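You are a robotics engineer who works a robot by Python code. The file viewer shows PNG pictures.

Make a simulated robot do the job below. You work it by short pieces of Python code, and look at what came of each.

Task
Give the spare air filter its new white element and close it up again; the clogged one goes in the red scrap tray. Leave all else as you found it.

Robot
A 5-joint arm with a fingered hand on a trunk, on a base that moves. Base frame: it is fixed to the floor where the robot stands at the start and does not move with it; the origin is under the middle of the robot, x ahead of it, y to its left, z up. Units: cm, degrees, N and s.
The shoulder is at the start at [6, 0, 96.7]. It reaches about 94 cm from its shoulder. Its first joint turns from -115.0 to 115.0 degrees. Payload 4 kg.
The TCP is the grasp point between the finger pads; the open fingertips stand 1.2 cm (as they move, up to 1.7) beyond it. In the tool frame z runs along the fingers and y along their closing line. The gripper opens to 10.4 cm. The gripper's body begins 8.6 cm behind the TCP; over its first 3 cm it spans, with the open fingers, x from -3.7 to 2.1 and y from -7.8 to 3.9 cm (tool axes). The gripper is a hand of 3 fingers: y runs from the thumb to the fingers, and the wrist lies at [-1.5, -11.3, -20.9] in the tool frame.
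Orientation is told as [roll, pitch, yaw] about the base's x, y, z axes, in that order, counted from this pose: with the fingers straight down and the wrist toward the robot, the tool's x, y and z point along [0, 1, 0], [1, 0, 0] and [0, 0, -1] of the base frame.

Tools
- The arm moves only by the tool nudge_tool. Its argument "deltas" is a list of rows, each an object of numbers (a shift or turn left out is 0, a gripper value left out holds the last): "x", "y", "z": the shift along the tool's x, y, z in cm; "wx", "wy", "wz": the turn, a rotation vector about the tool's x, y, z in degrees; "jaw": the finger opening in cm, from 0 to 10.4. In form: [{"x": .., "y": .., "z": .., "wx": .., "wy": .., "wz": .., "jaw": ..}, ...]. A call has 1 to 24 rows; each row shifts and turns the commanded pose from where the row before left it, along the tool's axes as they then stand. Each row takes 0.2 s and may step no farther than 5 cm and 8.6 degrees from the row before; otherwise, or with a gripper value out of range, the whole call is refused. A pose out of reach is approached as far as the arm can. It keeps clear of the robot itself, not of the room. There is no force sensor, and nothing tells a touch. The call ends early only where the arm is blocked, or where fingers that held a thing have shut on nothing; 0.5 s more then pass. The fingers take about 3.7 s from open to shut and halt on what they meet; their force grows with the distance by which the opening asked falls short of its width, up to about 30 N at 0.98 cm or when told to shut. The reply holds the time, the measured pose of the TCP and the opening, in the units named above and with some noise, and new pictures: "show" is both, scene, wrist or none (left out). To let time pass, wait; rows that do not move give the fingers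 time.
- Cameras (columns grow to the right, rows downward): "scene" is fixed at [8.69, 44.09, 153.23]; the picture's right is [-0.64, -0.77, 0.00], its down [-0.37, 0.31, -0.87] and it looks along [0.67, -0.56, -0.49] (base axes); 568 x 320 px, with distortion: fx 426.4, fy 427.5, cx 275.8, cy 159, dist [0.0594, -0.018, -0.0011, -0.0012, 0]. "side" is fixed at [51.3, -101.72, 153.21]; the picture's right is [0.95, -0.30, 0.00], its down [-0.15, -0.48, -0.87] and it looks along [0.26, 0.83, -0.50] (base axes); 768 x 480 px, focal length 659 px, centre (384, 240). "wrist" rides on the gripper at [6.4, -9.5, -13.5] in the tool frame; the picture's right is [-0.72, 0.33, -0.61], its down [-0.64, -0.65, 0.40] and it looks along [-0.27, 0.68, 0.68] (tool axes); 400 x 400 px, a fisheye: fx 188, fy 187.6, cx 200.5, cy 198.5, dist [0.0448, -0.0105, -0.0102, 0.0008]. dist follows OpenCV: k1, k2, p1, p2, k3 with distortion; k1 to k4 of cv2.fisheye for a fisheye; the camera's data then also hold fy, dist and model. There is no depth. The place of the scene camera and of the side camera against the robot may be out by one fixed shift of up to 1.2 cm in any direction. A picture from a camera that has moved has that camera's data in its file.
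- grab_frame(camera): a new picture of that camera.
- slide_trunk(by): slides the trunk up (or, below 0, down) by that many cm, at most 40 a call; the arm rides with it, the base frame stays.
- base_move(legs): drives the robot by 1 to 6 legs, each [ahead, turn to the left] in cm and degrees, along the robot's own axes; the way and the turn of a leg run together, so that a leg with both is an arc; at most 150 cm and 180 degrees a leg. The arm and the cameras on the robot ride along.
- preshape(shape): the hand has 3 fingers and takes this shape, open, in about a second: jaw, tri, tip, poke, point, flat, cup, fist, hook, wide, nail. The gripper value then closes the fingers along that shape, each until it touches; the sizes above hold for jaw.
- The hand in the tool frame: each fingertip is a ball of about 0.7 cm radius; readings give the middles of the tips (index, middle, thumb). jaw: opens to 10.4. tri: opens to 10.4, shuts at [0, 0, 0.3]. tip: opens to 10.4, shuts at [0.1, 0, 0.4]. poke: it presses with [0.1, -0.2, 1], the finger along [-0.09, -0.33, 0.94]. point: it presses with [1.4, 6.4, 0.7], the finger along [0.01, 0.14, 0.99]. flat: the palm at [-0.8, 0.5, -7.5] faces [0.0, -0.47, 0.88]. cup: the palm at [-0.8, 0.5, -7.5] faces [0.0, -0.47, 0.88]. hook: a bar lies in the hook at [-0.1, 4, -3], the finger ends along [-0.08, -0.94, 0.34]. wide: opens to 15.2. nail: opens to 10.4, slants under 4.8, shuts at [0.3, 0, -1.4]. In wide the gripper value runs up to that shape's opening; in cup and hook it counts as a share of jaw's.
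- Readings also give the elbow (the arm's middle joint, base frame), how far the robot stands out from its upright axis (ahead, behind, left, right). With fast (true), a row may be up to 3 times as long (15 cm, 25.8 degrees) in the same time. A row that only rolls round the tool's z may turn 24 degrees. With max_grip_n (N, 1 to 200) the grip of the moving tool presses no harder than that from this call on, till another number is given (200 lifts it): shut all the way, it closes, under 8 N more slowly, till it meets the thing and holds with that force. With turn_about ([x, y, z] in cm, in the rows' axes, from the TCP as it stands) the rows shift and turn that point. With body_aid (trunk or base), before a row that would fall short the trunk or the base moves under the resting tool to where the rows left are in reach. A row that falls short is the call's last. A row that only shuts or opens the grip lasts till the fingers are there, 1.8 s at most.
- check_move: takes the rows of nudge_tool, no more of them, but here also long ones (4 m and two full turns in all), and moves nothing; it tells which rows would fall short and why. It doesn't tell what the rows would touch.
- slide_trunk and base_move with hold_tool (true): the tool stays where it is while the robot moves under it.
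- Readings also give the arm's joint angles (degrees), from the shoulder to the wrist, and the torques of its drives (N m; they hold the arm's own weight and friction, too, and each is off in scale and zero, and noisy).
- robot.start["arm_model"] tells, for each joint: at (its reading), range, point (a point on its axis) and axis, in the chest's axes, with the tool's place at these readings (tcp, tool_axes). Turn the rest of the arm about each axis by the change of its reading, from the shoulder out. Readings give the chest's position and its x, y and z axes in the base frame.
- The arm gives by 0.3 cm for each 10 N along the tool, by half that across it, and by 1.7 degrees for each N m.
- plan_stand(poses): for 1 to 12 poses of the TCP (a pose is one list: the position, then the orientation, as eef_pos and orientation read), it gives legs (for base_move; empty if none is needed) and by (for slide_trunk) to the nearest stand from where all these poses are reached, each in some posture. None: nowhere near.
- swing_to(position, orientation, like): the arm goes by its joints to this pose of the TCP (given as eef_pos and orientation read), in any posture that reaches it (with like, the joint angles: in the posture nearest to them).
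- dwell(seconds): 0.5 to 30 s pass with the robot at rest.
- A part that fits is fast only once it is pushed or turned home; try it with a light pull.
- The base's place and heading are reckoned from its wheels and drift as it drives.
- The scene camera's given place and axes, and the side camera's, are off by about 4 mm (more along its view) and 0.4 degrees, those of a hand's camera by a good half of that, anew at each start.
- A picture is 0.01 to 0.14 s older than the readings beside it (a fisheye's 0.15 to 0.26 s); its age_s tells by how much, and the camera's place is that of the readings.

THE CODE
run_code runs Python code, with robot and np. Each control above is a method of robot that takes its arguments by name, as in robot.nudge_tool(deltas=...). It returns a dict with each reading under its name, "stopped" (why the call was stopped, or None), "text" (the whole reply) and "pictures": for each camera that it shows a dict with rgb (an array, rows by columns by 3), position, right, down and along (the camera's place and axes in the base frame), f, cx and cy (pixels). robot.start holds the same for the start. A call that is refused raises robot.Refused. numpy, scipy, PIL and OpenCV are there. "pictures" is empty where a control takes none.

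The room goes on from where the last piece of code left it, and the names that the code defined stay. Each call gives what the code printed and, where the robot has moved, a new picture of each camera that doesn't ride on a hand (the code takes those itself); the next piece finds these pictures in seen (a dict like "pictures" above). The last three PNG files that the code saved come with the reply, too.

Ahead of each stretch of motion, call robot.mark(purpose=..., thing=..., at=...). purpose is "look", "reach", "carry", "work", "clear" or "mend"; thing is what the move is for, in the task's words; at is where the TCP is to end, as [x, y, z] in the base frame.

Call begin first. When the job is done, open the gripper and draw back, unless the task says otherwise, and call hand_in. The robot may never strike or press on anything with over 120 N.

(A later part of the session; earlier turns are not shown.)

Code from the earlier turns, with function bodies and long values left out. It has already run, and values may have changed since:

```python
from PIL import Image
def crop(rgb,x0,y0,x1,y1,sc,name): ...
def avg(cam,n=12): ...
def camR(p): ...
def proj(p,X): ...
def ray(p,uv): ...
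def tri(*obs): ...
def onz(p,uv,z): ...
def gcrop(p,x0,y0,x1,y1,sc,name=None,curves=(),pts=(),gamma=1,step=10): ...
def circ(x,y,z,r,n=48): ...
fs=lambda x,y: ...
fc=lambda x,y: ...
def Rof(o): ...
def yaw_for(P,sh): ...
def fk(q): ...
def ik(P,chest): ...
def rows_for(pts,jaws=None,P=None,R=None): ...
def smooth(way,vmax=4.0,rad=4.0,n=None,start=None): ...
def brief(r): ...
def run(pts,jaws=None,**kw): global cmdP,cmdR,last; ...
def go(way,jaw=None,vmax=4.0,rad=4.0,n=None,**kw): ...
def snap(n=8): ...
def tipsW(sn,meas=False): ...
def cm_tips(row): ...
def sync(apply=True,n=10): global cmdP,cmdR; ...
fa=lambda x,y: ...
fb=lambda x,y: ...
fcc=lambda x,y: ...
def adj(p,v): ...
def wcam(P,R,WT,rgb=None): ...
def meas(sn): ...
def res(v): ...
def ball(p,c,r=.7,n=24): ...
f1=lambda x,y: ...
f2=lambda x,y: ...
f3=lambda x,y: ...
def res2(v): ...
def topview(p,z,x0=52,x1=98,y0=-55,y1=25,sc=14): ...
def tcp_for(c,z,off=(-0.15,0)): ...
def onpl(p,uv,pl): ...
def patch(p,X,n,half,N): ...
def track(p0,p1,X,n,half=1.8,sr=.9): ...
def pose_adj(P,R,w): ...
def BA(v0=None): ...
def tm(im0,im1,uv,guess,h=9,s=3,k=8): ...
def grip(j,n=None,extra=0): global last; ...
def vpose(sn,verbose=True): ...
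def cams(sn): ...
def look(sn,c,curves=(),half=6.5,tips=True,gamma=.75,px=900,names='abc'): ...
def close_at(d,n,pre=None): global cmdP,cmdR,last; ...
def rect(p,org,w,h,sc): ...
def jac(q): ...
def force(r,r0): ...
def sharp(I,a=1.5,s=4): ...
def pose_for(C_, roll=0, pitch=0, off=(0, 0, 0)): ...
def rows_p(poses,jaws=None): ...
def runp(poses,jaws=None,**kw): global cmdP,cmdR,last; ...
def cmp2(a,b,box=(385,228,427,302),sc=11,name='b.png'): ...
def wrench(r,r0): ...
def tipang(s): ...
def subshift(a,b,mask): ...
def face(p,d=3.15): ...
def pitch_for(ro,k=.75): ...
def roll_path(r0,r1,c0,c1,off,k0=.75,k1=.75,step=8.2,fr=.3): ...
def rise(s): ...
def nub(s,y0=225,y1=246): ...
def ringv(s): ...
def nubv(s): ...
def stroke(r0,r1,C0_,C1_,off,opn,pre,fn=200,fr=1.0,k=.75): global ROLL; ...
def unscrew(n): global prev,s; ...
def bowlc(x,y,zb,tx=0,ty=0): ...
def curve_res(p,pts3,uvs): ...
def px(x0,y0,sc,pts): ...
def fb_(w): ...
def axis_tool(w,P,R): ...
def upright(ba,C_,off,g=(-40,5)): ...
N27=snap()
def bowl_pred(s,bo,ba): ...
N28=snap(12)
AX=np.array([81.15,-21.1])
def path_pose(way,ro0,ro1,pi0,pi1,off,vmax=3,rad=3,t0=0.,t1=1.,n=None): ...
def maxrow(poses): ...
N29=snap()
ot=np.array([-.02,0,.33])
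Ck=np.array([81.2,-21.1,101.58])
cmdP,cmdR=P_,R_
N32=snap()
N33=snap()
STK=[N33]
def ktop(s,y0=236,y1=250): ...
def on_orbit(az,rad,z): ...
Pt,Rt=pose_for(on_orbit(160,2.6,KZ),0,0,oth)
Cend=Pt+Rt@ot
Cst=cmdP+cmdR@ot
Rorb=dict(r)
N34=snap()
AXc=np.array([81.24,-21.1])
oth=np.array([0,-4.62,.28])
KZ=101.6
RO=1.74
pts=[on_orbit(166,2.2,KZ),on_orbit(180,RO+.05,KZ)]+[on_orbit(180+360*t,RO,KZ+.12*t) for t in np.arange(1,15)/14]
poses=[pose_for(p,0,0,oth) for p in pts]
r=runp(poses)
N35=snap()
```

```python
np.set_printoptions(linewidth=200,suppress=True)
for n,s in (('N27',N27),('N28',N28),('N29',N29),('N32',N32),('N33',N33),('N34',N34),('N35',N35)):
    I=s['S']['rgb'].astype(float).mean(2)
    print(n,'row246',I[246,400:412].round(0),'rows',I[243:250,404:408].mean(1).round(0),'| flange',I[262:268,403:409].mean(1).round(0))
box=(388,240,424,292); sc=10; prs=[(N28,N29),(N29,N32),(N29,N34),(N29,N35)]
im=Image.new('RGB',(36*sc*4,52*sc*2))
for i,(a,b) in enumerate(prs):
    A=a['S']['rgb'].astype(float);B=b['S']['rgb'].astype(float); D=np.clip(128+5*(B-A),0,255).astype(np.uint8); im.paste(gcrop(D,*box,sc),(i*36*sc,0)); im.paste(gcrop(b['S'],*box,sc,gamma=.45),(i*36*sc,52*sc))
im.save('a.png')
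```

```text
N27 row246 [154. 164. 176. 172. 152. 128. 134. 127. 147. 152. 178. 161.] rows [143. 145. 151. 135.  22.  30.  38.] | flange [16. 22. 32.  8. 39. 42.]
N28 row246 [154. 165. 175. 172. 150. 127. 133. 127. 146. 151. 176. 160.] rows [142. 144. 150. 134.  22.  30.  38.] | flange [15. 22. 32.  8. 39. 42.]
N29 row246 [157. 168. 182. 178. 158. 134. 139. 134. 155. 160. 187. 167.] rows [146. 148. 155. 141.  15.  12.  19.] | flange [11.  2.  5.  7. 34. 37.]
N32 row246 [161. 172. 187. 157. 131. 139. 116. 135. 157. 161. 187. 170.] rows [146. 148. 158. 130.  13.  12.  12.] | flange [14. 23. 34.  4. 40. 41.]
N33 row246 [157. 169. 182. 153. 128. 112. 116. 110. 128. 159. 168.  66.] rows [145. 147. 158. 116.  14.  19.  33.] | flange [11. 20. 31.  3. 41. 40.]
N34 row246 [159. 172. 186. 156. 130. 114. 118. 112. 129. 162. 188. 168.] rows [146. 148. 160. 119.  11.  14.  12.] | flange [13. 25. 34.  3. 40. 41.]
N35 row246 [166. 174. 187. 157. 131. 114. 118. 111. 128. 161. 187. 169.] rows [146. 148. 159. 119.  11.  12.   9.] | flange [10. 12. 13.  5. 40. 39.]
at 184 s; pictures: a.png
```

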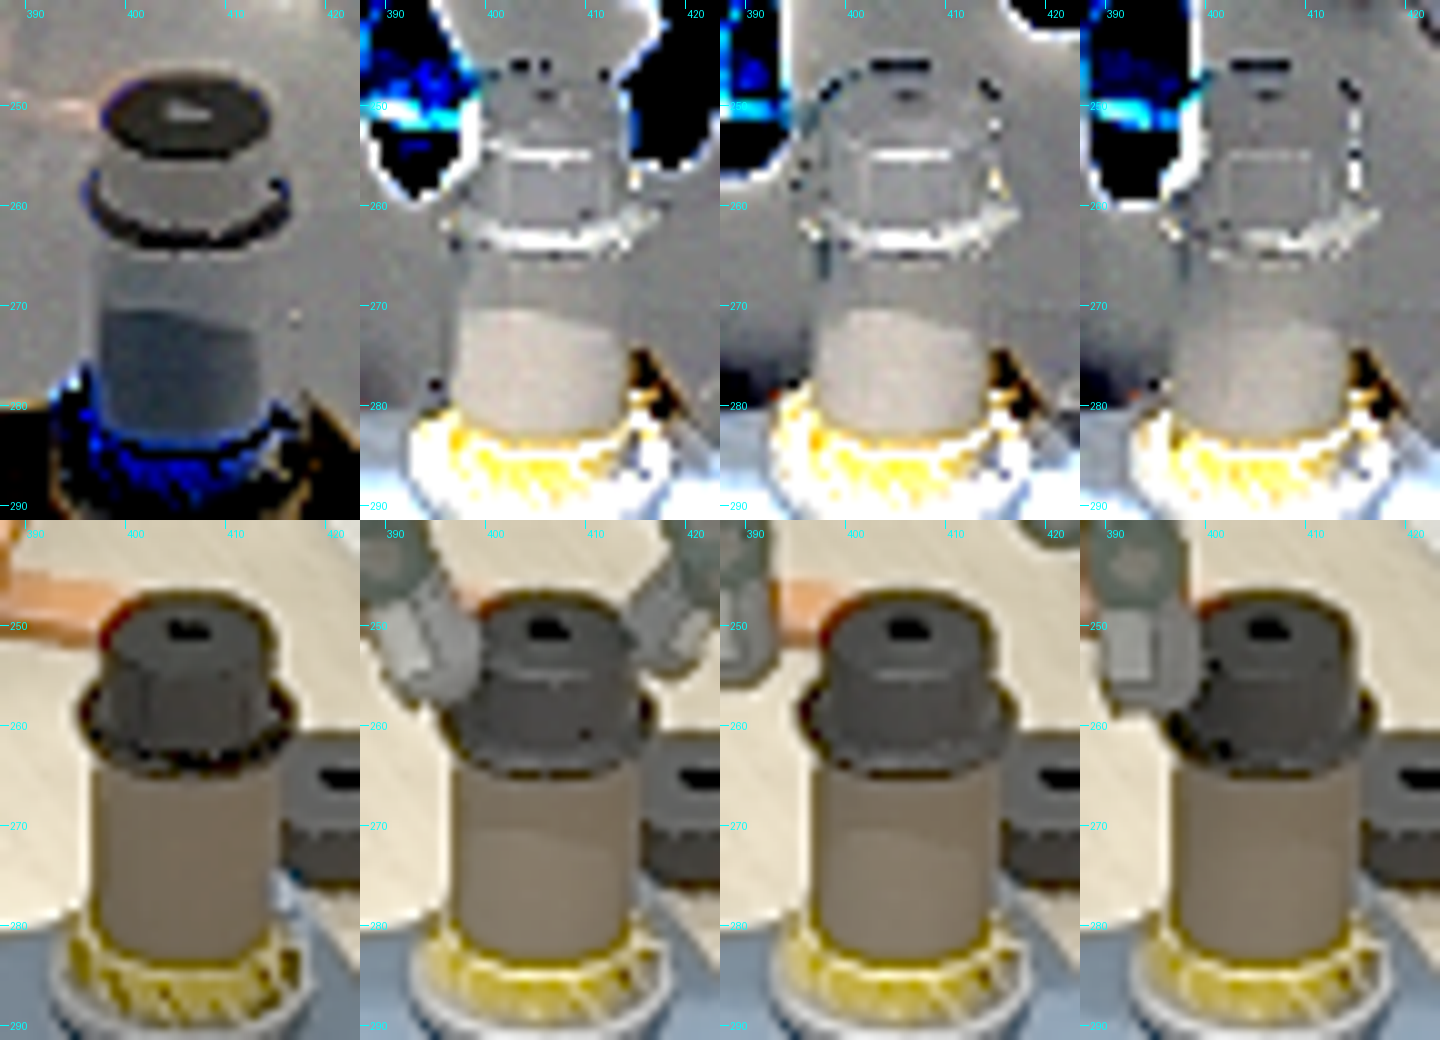

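```python
def ktop(s,y0=232,y1=250):
    I=s['S']['rgb'][y0:y1,404:408].astype(float).mean((1,2)); i=int(np.where(I>90)[0][-1]); return round(float(y0+i-1.5+np.clip((I[i-1:i+2]-22)/(165-22),0,1).sum()+ (1-np.clip((I[i-1]-22)/(165-22),0,1))),2)
print([ktop(s) for s in (N28,N29,N32,N33,N34,N35)])
KZ=101.45; RO=1.35
pts=[on_orbit(180,1.85,KZ),on_orbit(182,1.5,KZ)]+[on_orbit(180+360*t,RO,KZ+.1*t) for t in np.arange(1,15)/14]
r=runp([pose_for(p,0,0,oth) for p in pts]); print(wrench(r,Rorb))
N36=snap(); vpose(N36); print(*tipang(N36),ktop(N36))
look(N36,[*AX,101.5],[circ(*AX,101.7,1.3,24),circ(*AX,100.35,1.7,24)],names='--c',half=6,tips=True,gamma=.6)
cmp2(N35['S'],N36['S'])
```

```text
[246.29, 246.33, 246.26, 246.16, 246.18, 246.18]
t 188.1 stop None pos [83.82, -22.49, 101.8] cmd [ 84.23 -22.69 101.83] ori [-0.1, 0.2, -20.2] open 7.28 
  tips [[-0.01, 4.32, 0.41], [-0.91, -0.29, -4.74], [0.3, -4.79, 0.19]] 
  q [20.2, 37.5, 0.0, 72.4, 0.0, 33.3, -0.1] tq [2.21, -17.58, -0.16, -10.52, -0.06, -2.53, 0.01] chest [12.15, 0.03, 106.55]
[ 5.86 -4.46  1.07 -0.01 -0.06 -0.13]
vpose [ 83.926 -22.518 101.548] minus cmd [-0.301  0.174 -0.282] [ -0.03   0.01 -20.12] n 31 rms 0.57 | readings-cmd [array([-0.36,  0.17, -0.04]), array([-0.41,  0.2 , -0.03])]
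[-23.2 -44.5 162.2] [7.42 3.1  1.7 ] [101.12 106.29 101.37] 245.81
crop c 106 192 6
at 188 s; pictures: scene, side, c.png, b.png
```

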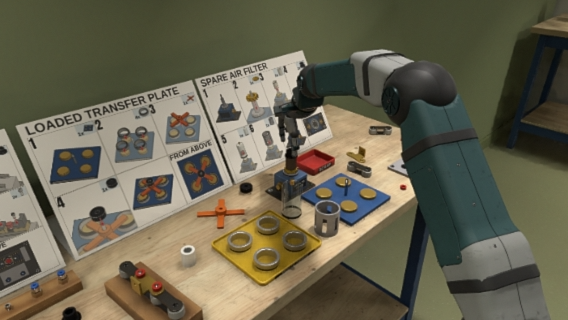

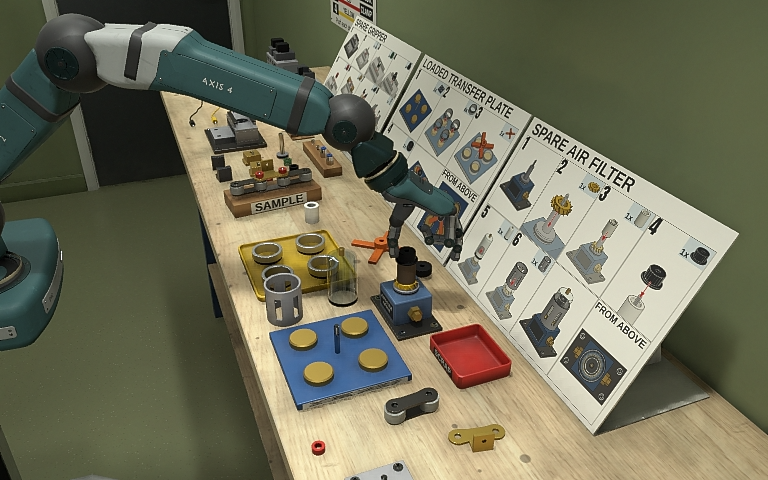

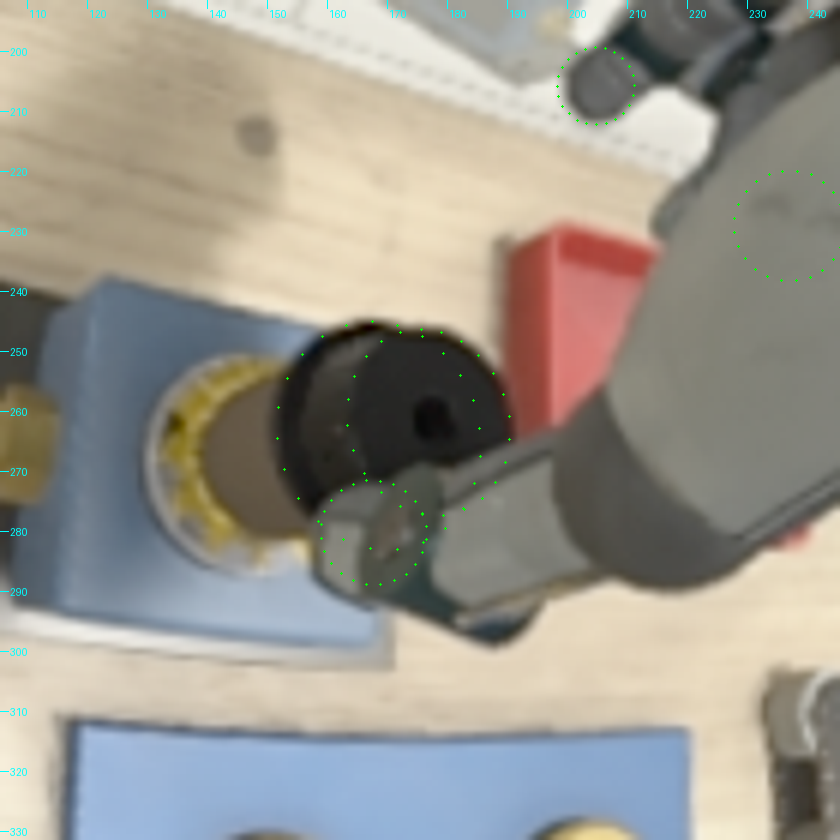

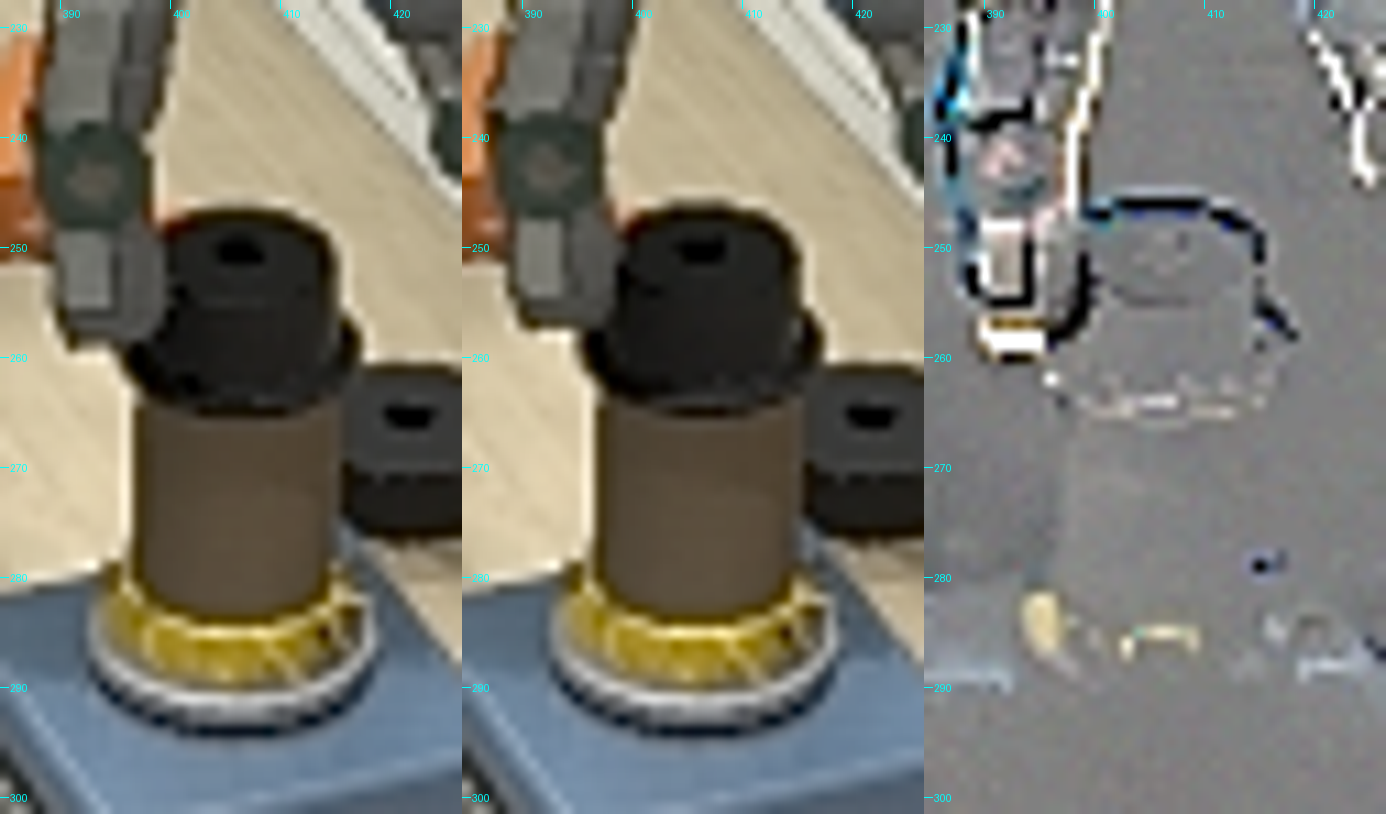

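```python
KRISE=lambda s:(246.3-ktop(s))/5.65
def orbit(n,z0,z1,sgn=1,per=12,az0=180):
    pts=[on_orbit(az0+sgn*360*n*t,RO,z0+(z1-z0)*t) for t in np.arange(1,int(per*n)+1)/int(per*n)]
    r=runp([pose_for(p,0,0,oth) for p in pts]); print(wrench(r,Rorb))
    s=snap(); vpose(s); STK.append(s); print(*tipang(s),'ktop',ktop(s),'rise',round(KRISE(s),3)); return s
sync(True,6)
AXc=np.array([81.17,-21.1]); RO=1.27
s=orbit(2,101.55,101.72)
look(s,[*AX,101.5],[circ(*AX,101.7+KRISE(s),1.3,24),circ(*AX,100.35+KRISE(s),1.7,24)],names='--c',half=6,tips=True,gamma=.6)
cmp2(N36['S'],s['S'])
```

```text
sync [ 84.162 -22.713 101.837] was [ 84.227 -22.692 101.83 ] [ -0.012   0.    -20.166] was yaw -20.159 rms 0.049 36
t 193.4 stop None pos [83.89, -22.55, 102.1] cmd [ 84.24 -22.69 102.  ] ori [0.0, 0.0, -20.1] open 7.37 
  tips [[-0.01, 4.32, 0.41], [-0.91, -0.29, -4.74], [-0.29, -4.81, 0.17]] 
  q [20.2, 37.5, 0.0, 72.0, 0.0, 33.6, -0.1] tq [0.53, -17.33, -0.07, -10.16, -0.08, -2.25, 0.08] chest [12.16, -0.0, 106.55]
[ 5.63 -1.84  0.9  -0.01 -0.05 -0.12]
vpose [ 83.915 -22.574 101.841] minus cmd [-0.322  0.118 -0.159] [ -0.    -0.03 -20.12] n 33 rms 0.56 | readings-cmd [array([-0.27,  0.13,  0.07]), array([-0.35,  0.14,  0.1 ])]
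[ -23.5  -45.6 -177.1] [7.44 3.12 1.85] [101.43 106.58 101.67] ktop 245.47 rise 0.147
crop c 104 193 6
at 194 s; pictures: scene, side, c.png, b.png
```

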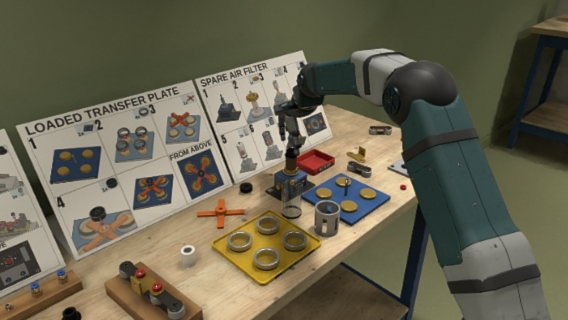

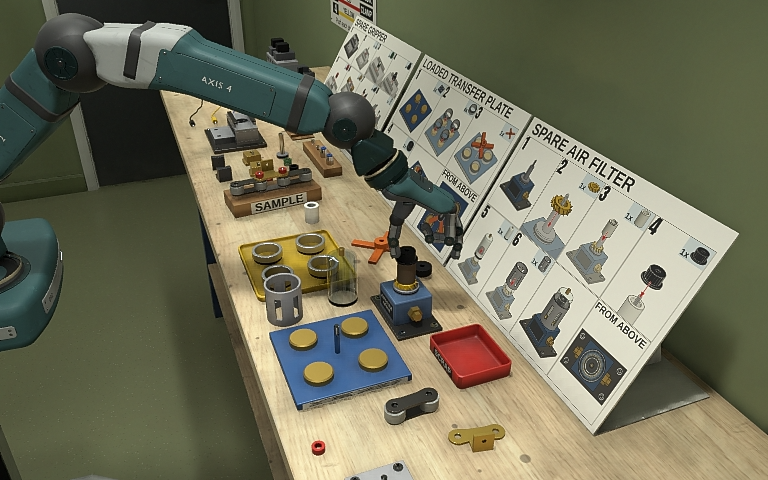

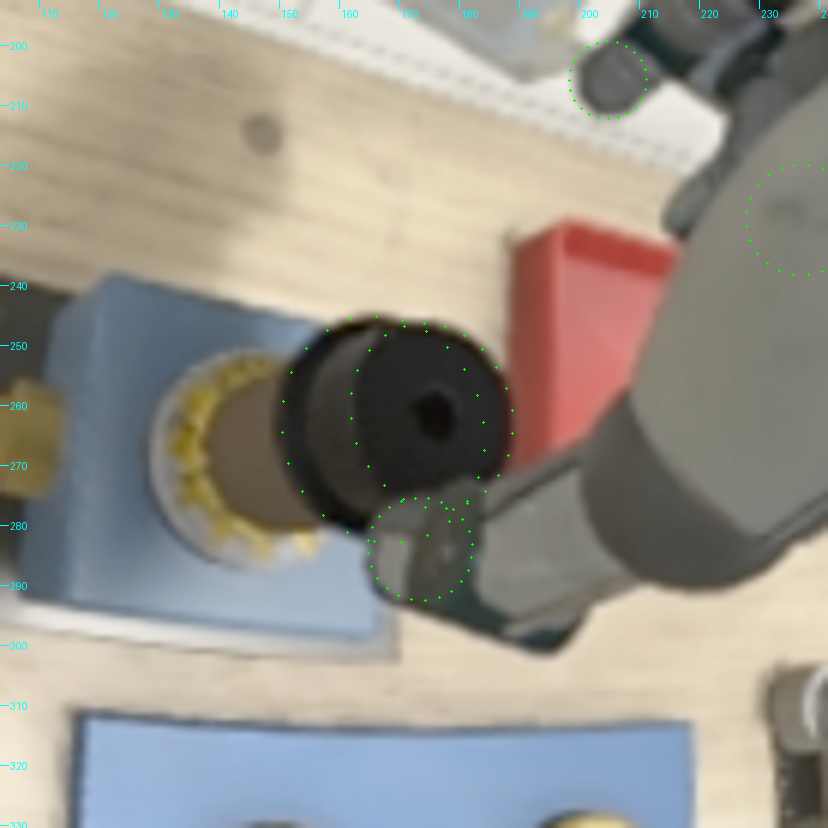

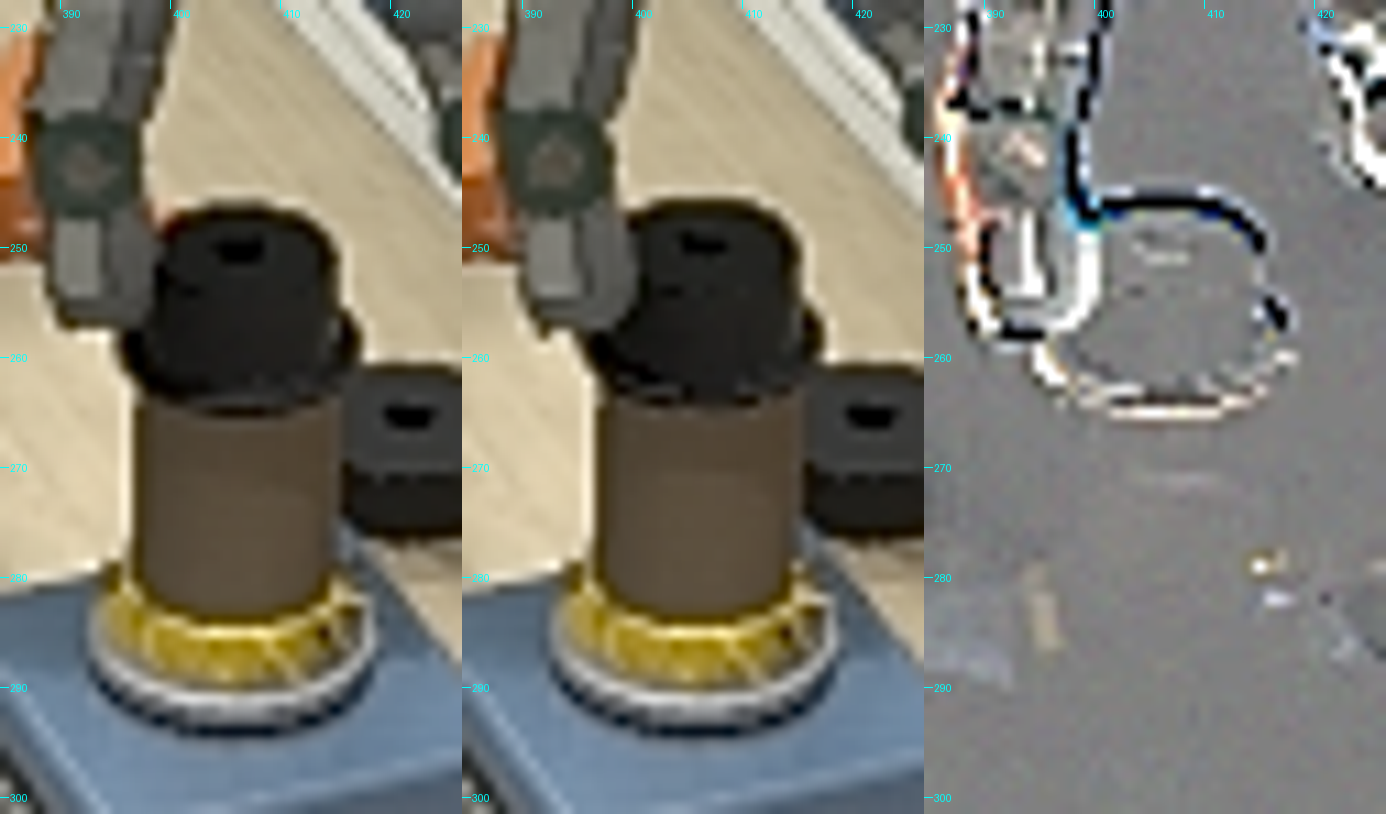

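```python
def ktop(s):
    I=s['S']['rgb'][228:252,403:410].astype(float).mean((1,2)); i=int(np.where(I>90)[0][-1]); hi=np.median(I[i-4:i-1]); lo=np.clip(I[i+3],8,45) if i+3<len(I) else 15
    return round(float(228+i-2.5+((I[i-2:i+3]-lo)/(hi-lo)).sum()),2)
print([ktop(s) for s in (N28,N29,N32,N33,N34,N35,N36,STK[-1])])
K0=ktop(N29); KRISE=lambda s:(K0-ktop(s))/5.65
prev=STK[-1]
pts=[on_orbit(180+360*t,RO,101.5+.1*t) for t in np.arange(1,17)/16]; pts[0][2]=101.58
r=runp([pose_for(p,0,0,oth) for p in pts]); print(wrench(r,Rorb))
s=snap(); vpose(s); STK.append(s); print(*tipang(s),'ktop',ktop(s),'rise',round(KRISE(s),3))
cmp2(prev['S'],s['S'])
```

```text
[246.37, 246.54, 246.5, 246.21, 246.46, 246.48, 246.12, 245.65]
t 197.3 stop None pos [83.75, -22.5, 102.17] cmd [ 84.24 -22.69 101.88] ori [0.1, 0.2, -20.2] open 7.28 
  tips [[-0.01, 4.32, 0.41], [-0.91, -0.29, -4.74], [0.24, -4.84, 0.24]] 
  q [20.2, 37.5, 0.0, 72.1, 0.0, 33.7, 0.1] tq [2.04, -17.65, 0.19, -11.53, -0.1, -2.96, 0.01] chest [12.14, 0.03, 106.55]
[ 7.97 -4.99  1.34 -0.01 -0.03 -0.08]
vpose [ 83.839 -22.66  101.788] minus cmd [-0.398  0.032 -0.092] [  0.03   0.17 -20.25] n 33 rms 0.99 | readings-cmd [array([-0.3 , -0.02,  0.34]), array([-0.49,  0.19,  0.29])]
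[-24.4 -47.7 169.2] [7.4  3.14 1.8 ] [101.36 106.53 101.57] ktop 245.07 rise 0.26
at 198 s; pictures: scene, side, b.png
```

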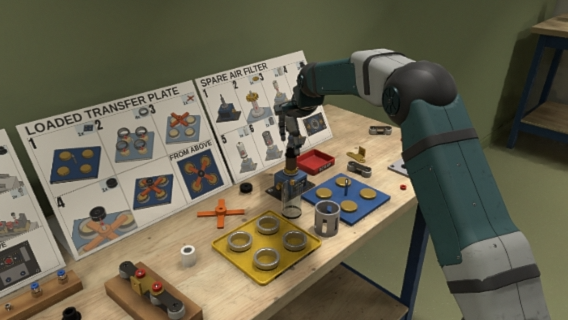

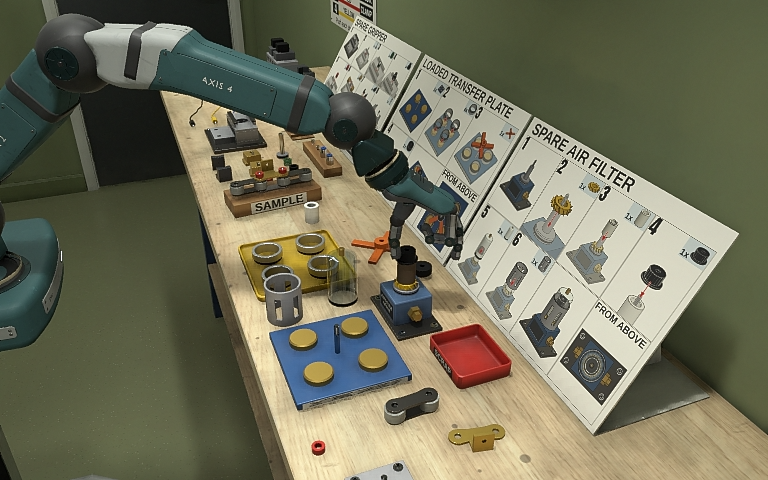

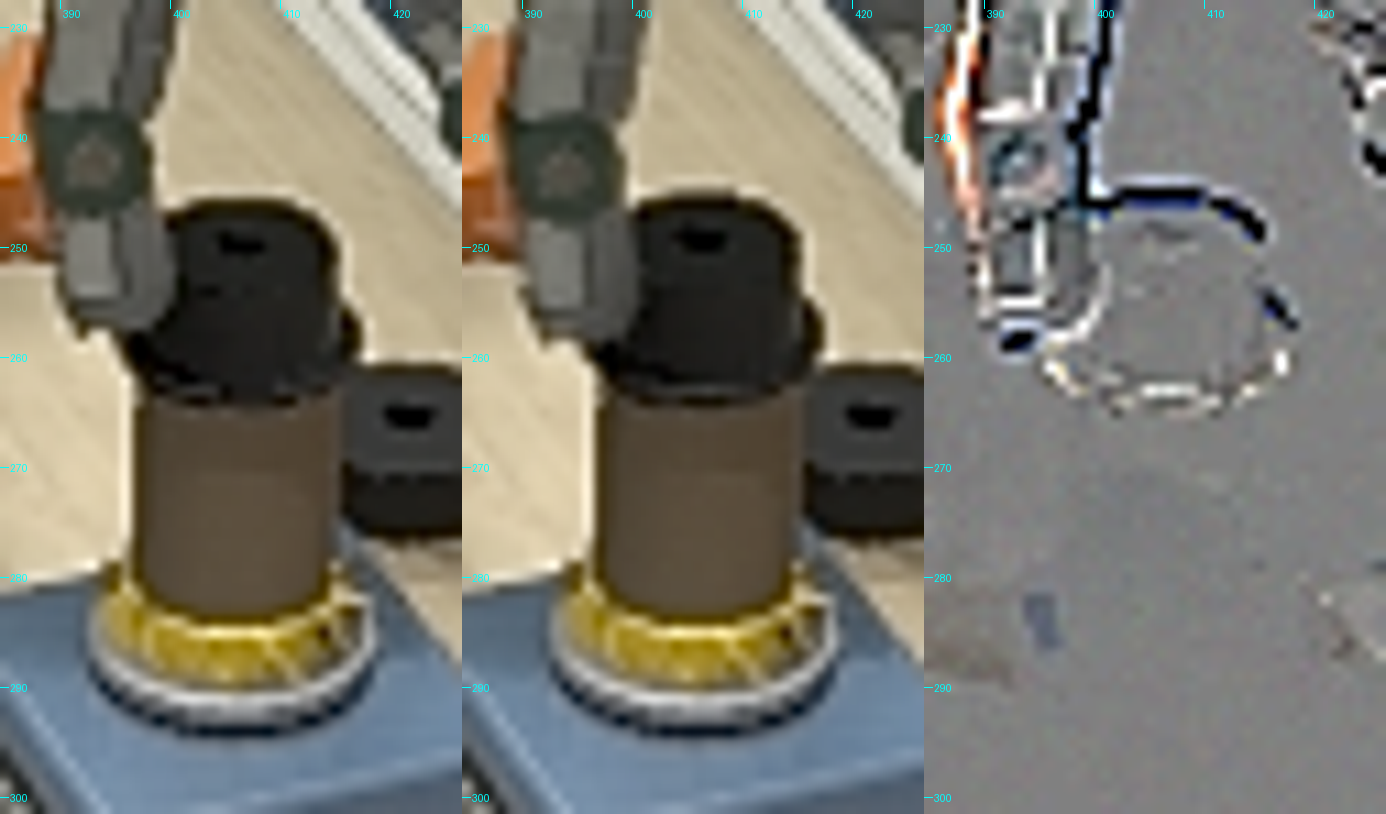

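```python
def kright(s,rise):
    y=int(round(251-rise*5.65)); I=s['S']['rgb'][y-1:y+2,409:421].astype(float).mean((0,2)); hi=np.median(I[-4:]); lo=np.median(I[:3]); return round(float(420.5-((I-lo)/(hi-lo)).sum()),2)
print([kright(s_,KRISE(s_)) for s_ in (N34,N35,N36,STK[-2],STK[-1])])
for i in range(4):
    prev=STK[-1]; h0=KRISE(prev)
    pts=[on_orbit(180+360*t,RO,101.34+h0+.1*t) for t in np.arange(1,17)/16]
    r=runp([pose_for(p,0,0,oth) for p in pts]); print(wrench(r,Rorb))
    s=snap(); vpose(s); STK.append(s); h=KRISE(s); print(*tipang(s),'rise',round(h,3),'right',kright(s,h))
    if r['stopped'] or not(.035<h-h0<.17) or abs(kright(s,h)-kright(prev,h0))>.25 or h>.6: break
look(s,[*AX,101.5],[circ(*AX,101.7+KRISE(s),1.3,24),circ(*AX,100.35+KRISE(s),1.7,24)],names='--c',half=6,tips=True,gamma=.6)
cmp2(prev['S'],s['S'])
```

```text
[415.09, 415.05, 415.11, 415.06, 415.13]
t 201.5 stop None pos [84.0, -22.85, 102.21] cmd [ 84.24 -22.69 101.98] ori [-0.2, 0.2, -20.0] open 7.08 
  tips [[-0.01, 4.32, 0.41], [-0.91, -0.29, -4.74], [-0.46, -4.44, 0.14]] 
  q [20.3, 37.8, 0.0, 71.4, 0.0, 34.0, -0.4] tq [-2.65, -16.14, -0.14, -9.67, -0.09, -1.72, 0.26] chest [12.07, -0.04, 106.58]
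[ 5.91  2.93 -0.18  0.01 -0.   -0.15]
vpose [ 83.939 -22.873 101.876] minus cmd [-0.298 -0.181 -0.104] [ -0.12   0.06 -20.08] n 33 rms 0.85 | readings-cmd [array([-0.25, -0.23,  0.13]), array([-0.24, -0.16,  0.23])]
[ -25.5  -48.5 -156. ] [7.58 3.36 1.69] [101.45 106.62 101.75] rise 0.396 right 415.8
crop c 100 191 6
at 202 s; pictures: scene, side, c.png, b.png
```

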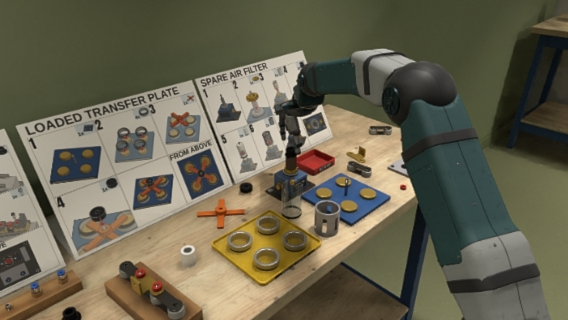

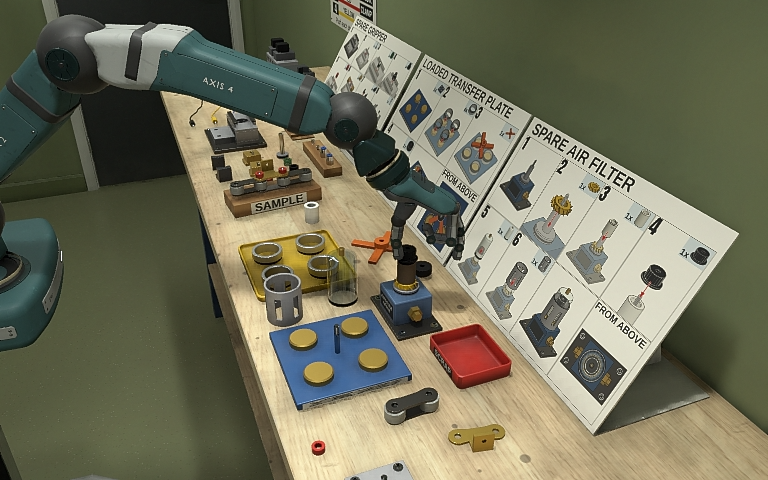

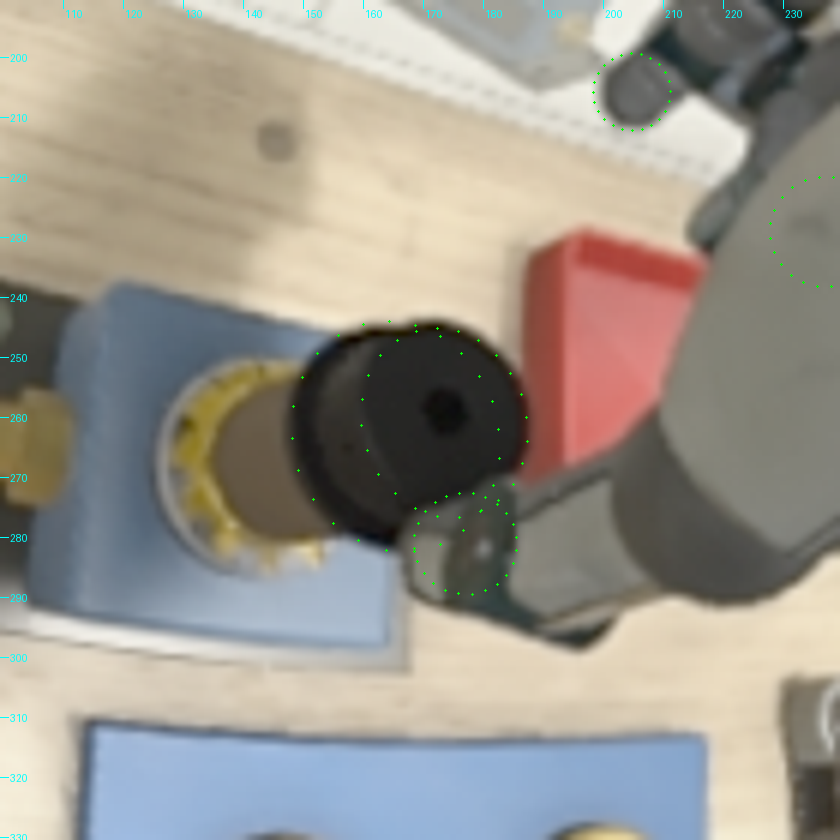

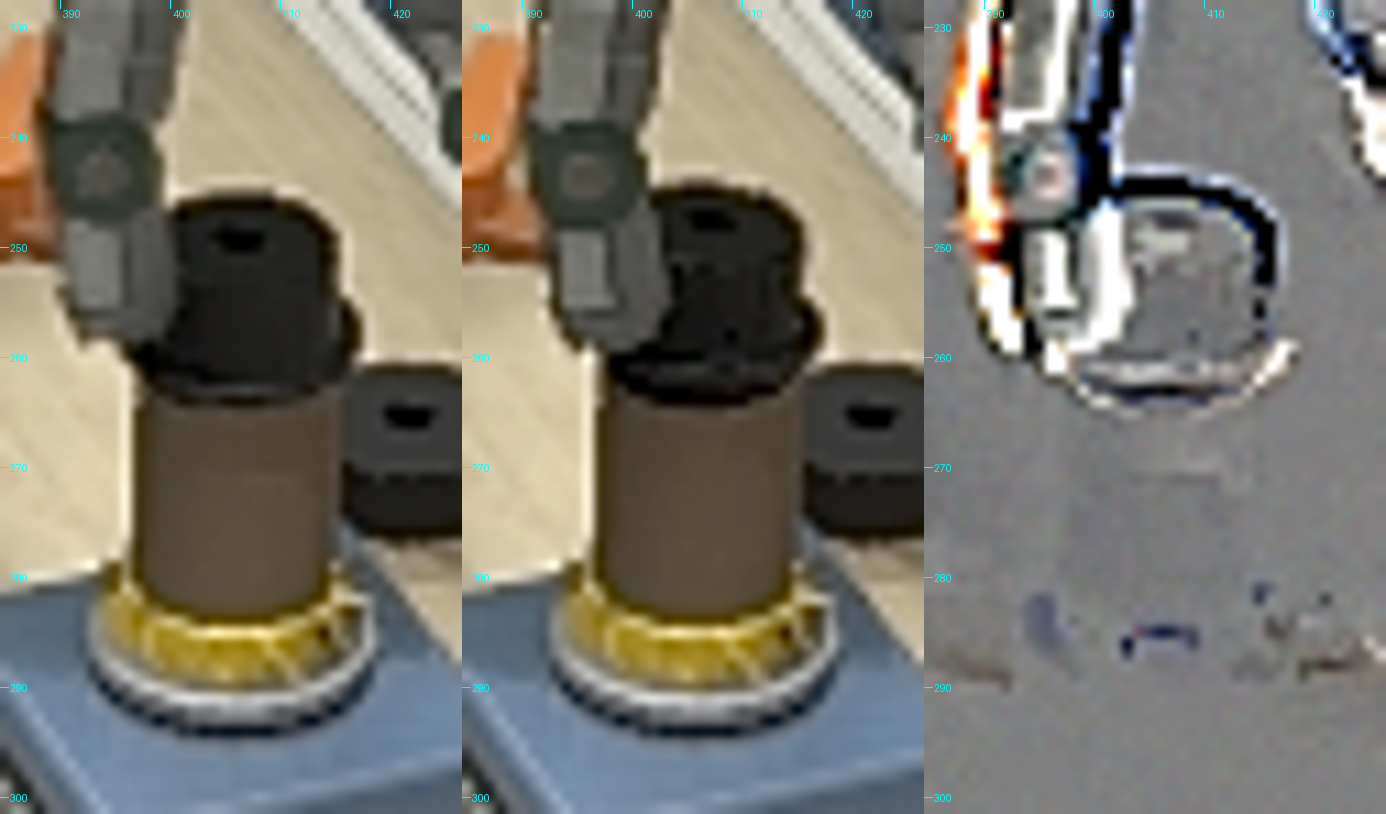

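```python
sync(True,6)
Ck2=np.array([81.24,-21.08,101.85])
robot.mark(purpose='reach',thing='black knob',at=pose_for(Ck2,0,0,ot)[0].tolist())
C_=cmdP+cmdR@ot
poses=path_pose([C_+[-1.1,-.1,0],Ck2],0,0,0,0,ot,n=7,rad=.5); poses.append(poses[-1])
r=runp(poses,[None,None]+[3.7]*6)
N38=snap(); vpose(N38); print(*tipang(N38),KRISE(N38),kright(N38,KRISE(N38)))
h=KRISE(N38)
look(N38,[*AX,101.5],[circ(*AX,101.7+h,1.3,24),circ(*AX,100.35+h,1.7,24)],names='a-c',half=5.5,tips=True,gamma=.6)
```

```text
sync [ 84.234 -22.716 102.162] was [ 84.237 -22.692 101.98 ] [ -0.02   -0.017 -20.187] was yaw -20.156 rms 0.091 36
t 203.7 stop None pos [81.47, -20.92, 102.32] cmd [ 81.25 -21.06 102.18] ori [0.0, -0.1, -19.8] open 3.72 
  tips [[0.0, 2.4, 0.39], [-0.92, -0.48, -4.69], [0.03, -2.68, 0.32]] 
  q [19.8, 31.8, 0.0, 81.2, 0.0, 29.9, 0.1] tq [0.8, -14.91, -0.06, -8.54, -0.06, -0.62, -0.06] chest [12.06, 0.08, 106.7]
vpose [ 81.269 -21.055 101.952] minus cmd [ 0.022  0.007 -0.228] [  0.04  -0.17 -19.81] n 42 rms 0.5 | readings-cmd [array([ 0.09,  0.02, -0.07]), array([0.22, 0.14, 0.14])]
[ -17.9 -134.9  157.7] [2.5  0.92 2.59] [101.57 106.64 101.63] 0.3185840707964571 415.77
crop a 370 216 12
crop c 132 180 7
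at 204 s; pictures: scene, side, a.png, c.png
```

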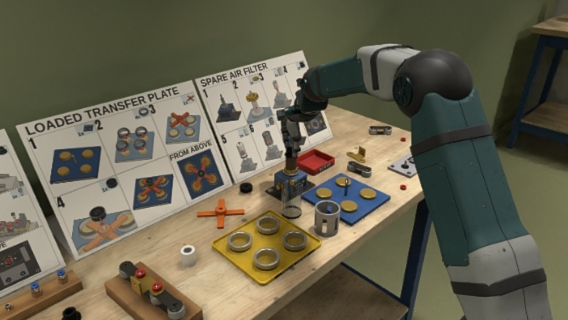

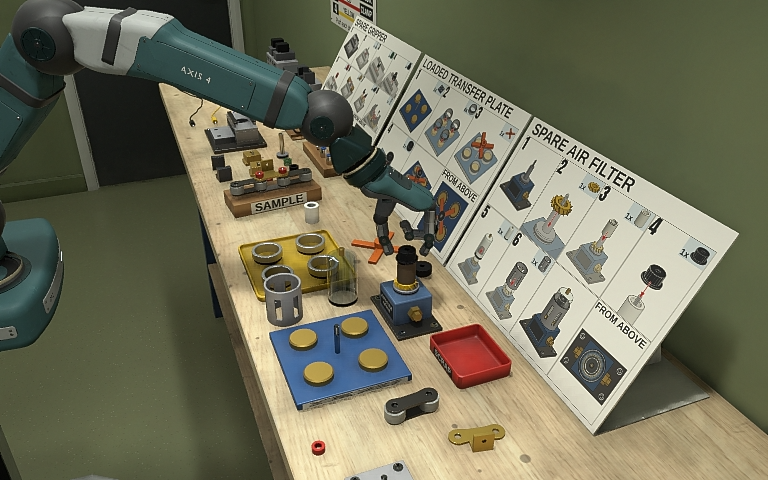

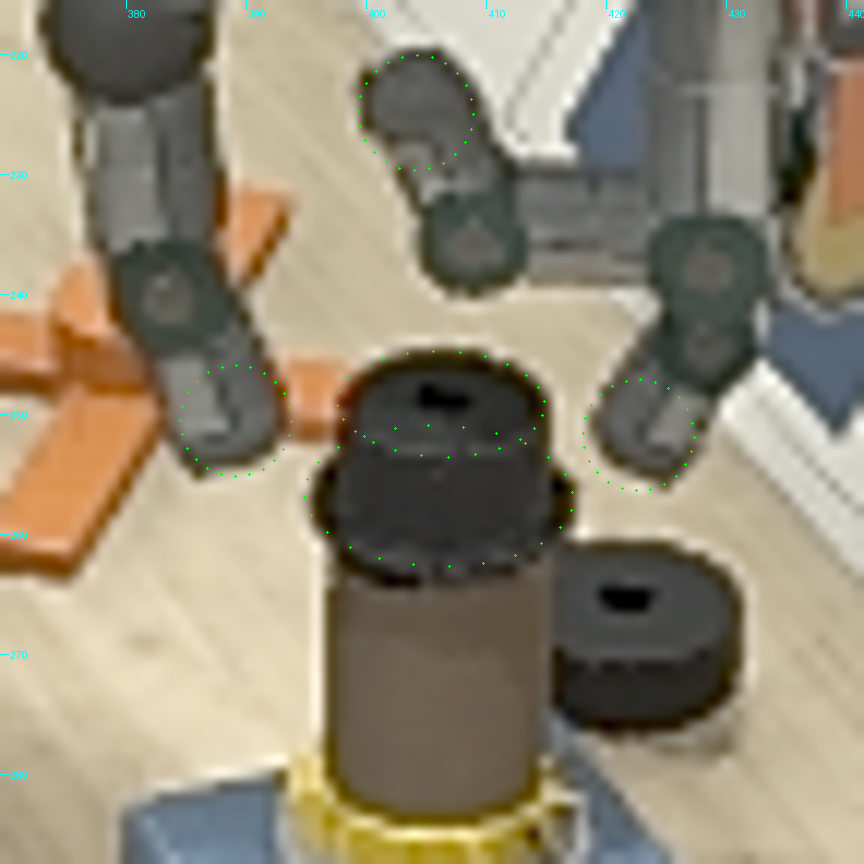

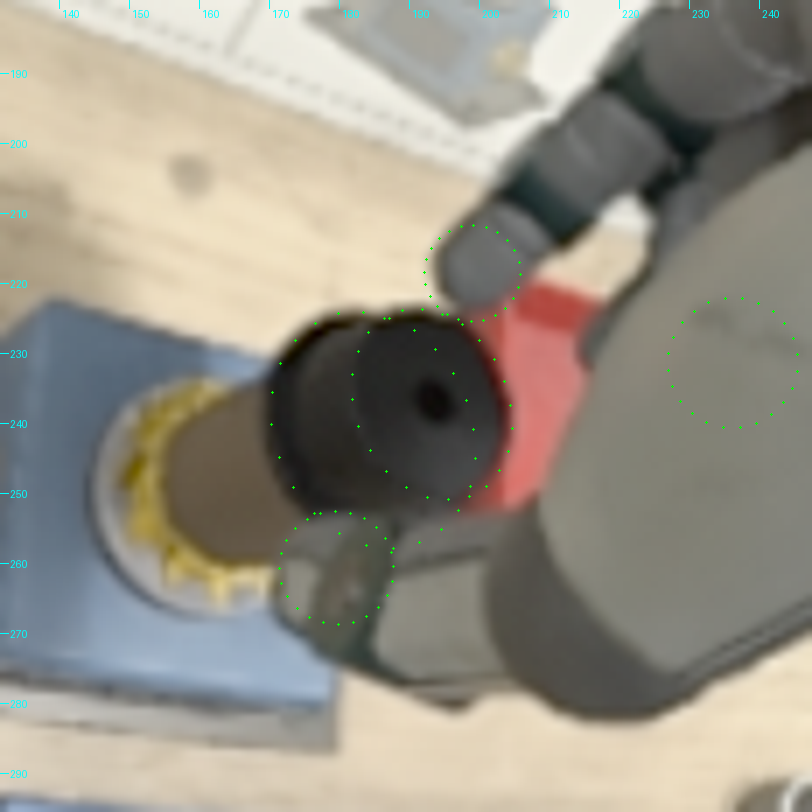

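```python
r=close_at([-.04,-.08,-.08],8,pre=3.1)
N39=snap(); vpose(N39); print(*tipang(N39)); Pk_grasp=cmdP.copy()
KS=np.array([80.6,-9.8])
robot.mark(purpose='carry',thing='black knob, off the stud to a free spot on the bench',at=[*KS,91.6])
r=go([cmdP+[0,0,2.6]],n=6)
N40=snap(); vpose(N40)
d=N40['vP']-N39['vP']
look(N40,[*AX,102.5],[circ(*(AX+d[:2]),102.02+d[2],1.3,24),circ(*(AX+d[:2]),100.67+d[2],1.7,24)],names='abc',half=5.5,tips=False,gamma=.6)
```

```text
t 205.2 stop None pos [81.37, -21.03, 102.12] cmd [ 81.21 -21.14 102.1 ] ori [0.0, -0.1, -19.8] open 2.54 
  tips [[0.1, 1.8, 0.38], [-0.9, -0.4, -5.12], [-0.03, -1.94, 0.27]] 
  q [19.9, 31.8, 0.0, 81.3, 0.0, 29.9, 0.0] tq [0.65, -15.48, 0.2, -8.21, -0.08, -0.71, -0.04] chest [12.06, 0.08, 106.7]
vpose [ 81.215 -21.129 101.919] minus cmd [ 0.009  0.013 -0.181] [  0.01  -0.14 -19.83] n 42 rms 0.52 | readings-cmd [array([-0.02,  0.04,  0.06]), array([0.16, 0.11, 0.02])]
[ -16.9 -130.3  161.3] [1.87 0.97 1.87] [101.54 107.04 101.65]
t 206.7 stop None pos [81.21, -21.12, 104.86] cmd [ 81.21 -21.14 104.7 ] ori [0.0, -0.1, -19.8] open 2.45 
  tips [[-0.02, 1.8, 0.42], [-0.89, -0.27, -5.89], [0.08, -1.93, 0.33]] 
  q [19.9, 30.4, 0.0, 79.2, 0.0, 33.3, 0.0] tq [0.66, -15.16, -0.13, -8.68, -0.11, -0.65, -0.06] chest [12.06, 0.08, 106.7]
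vpose [ 81.116 -21.137 104.286] minus cmd [-0.091  0.004 -0.414] [ -0.01  -0.14 -19.84] n 43 rms 0.55 | readings-cmd [array([-0.05,  0.04,  0.13]), array([0.  , 0.02, 0.16])]
crop a 370 210 12
crop b 269 126 21
crop c 128 186 8
at 207 s; pictures: scene, side, a.png, b.png, c.png
```

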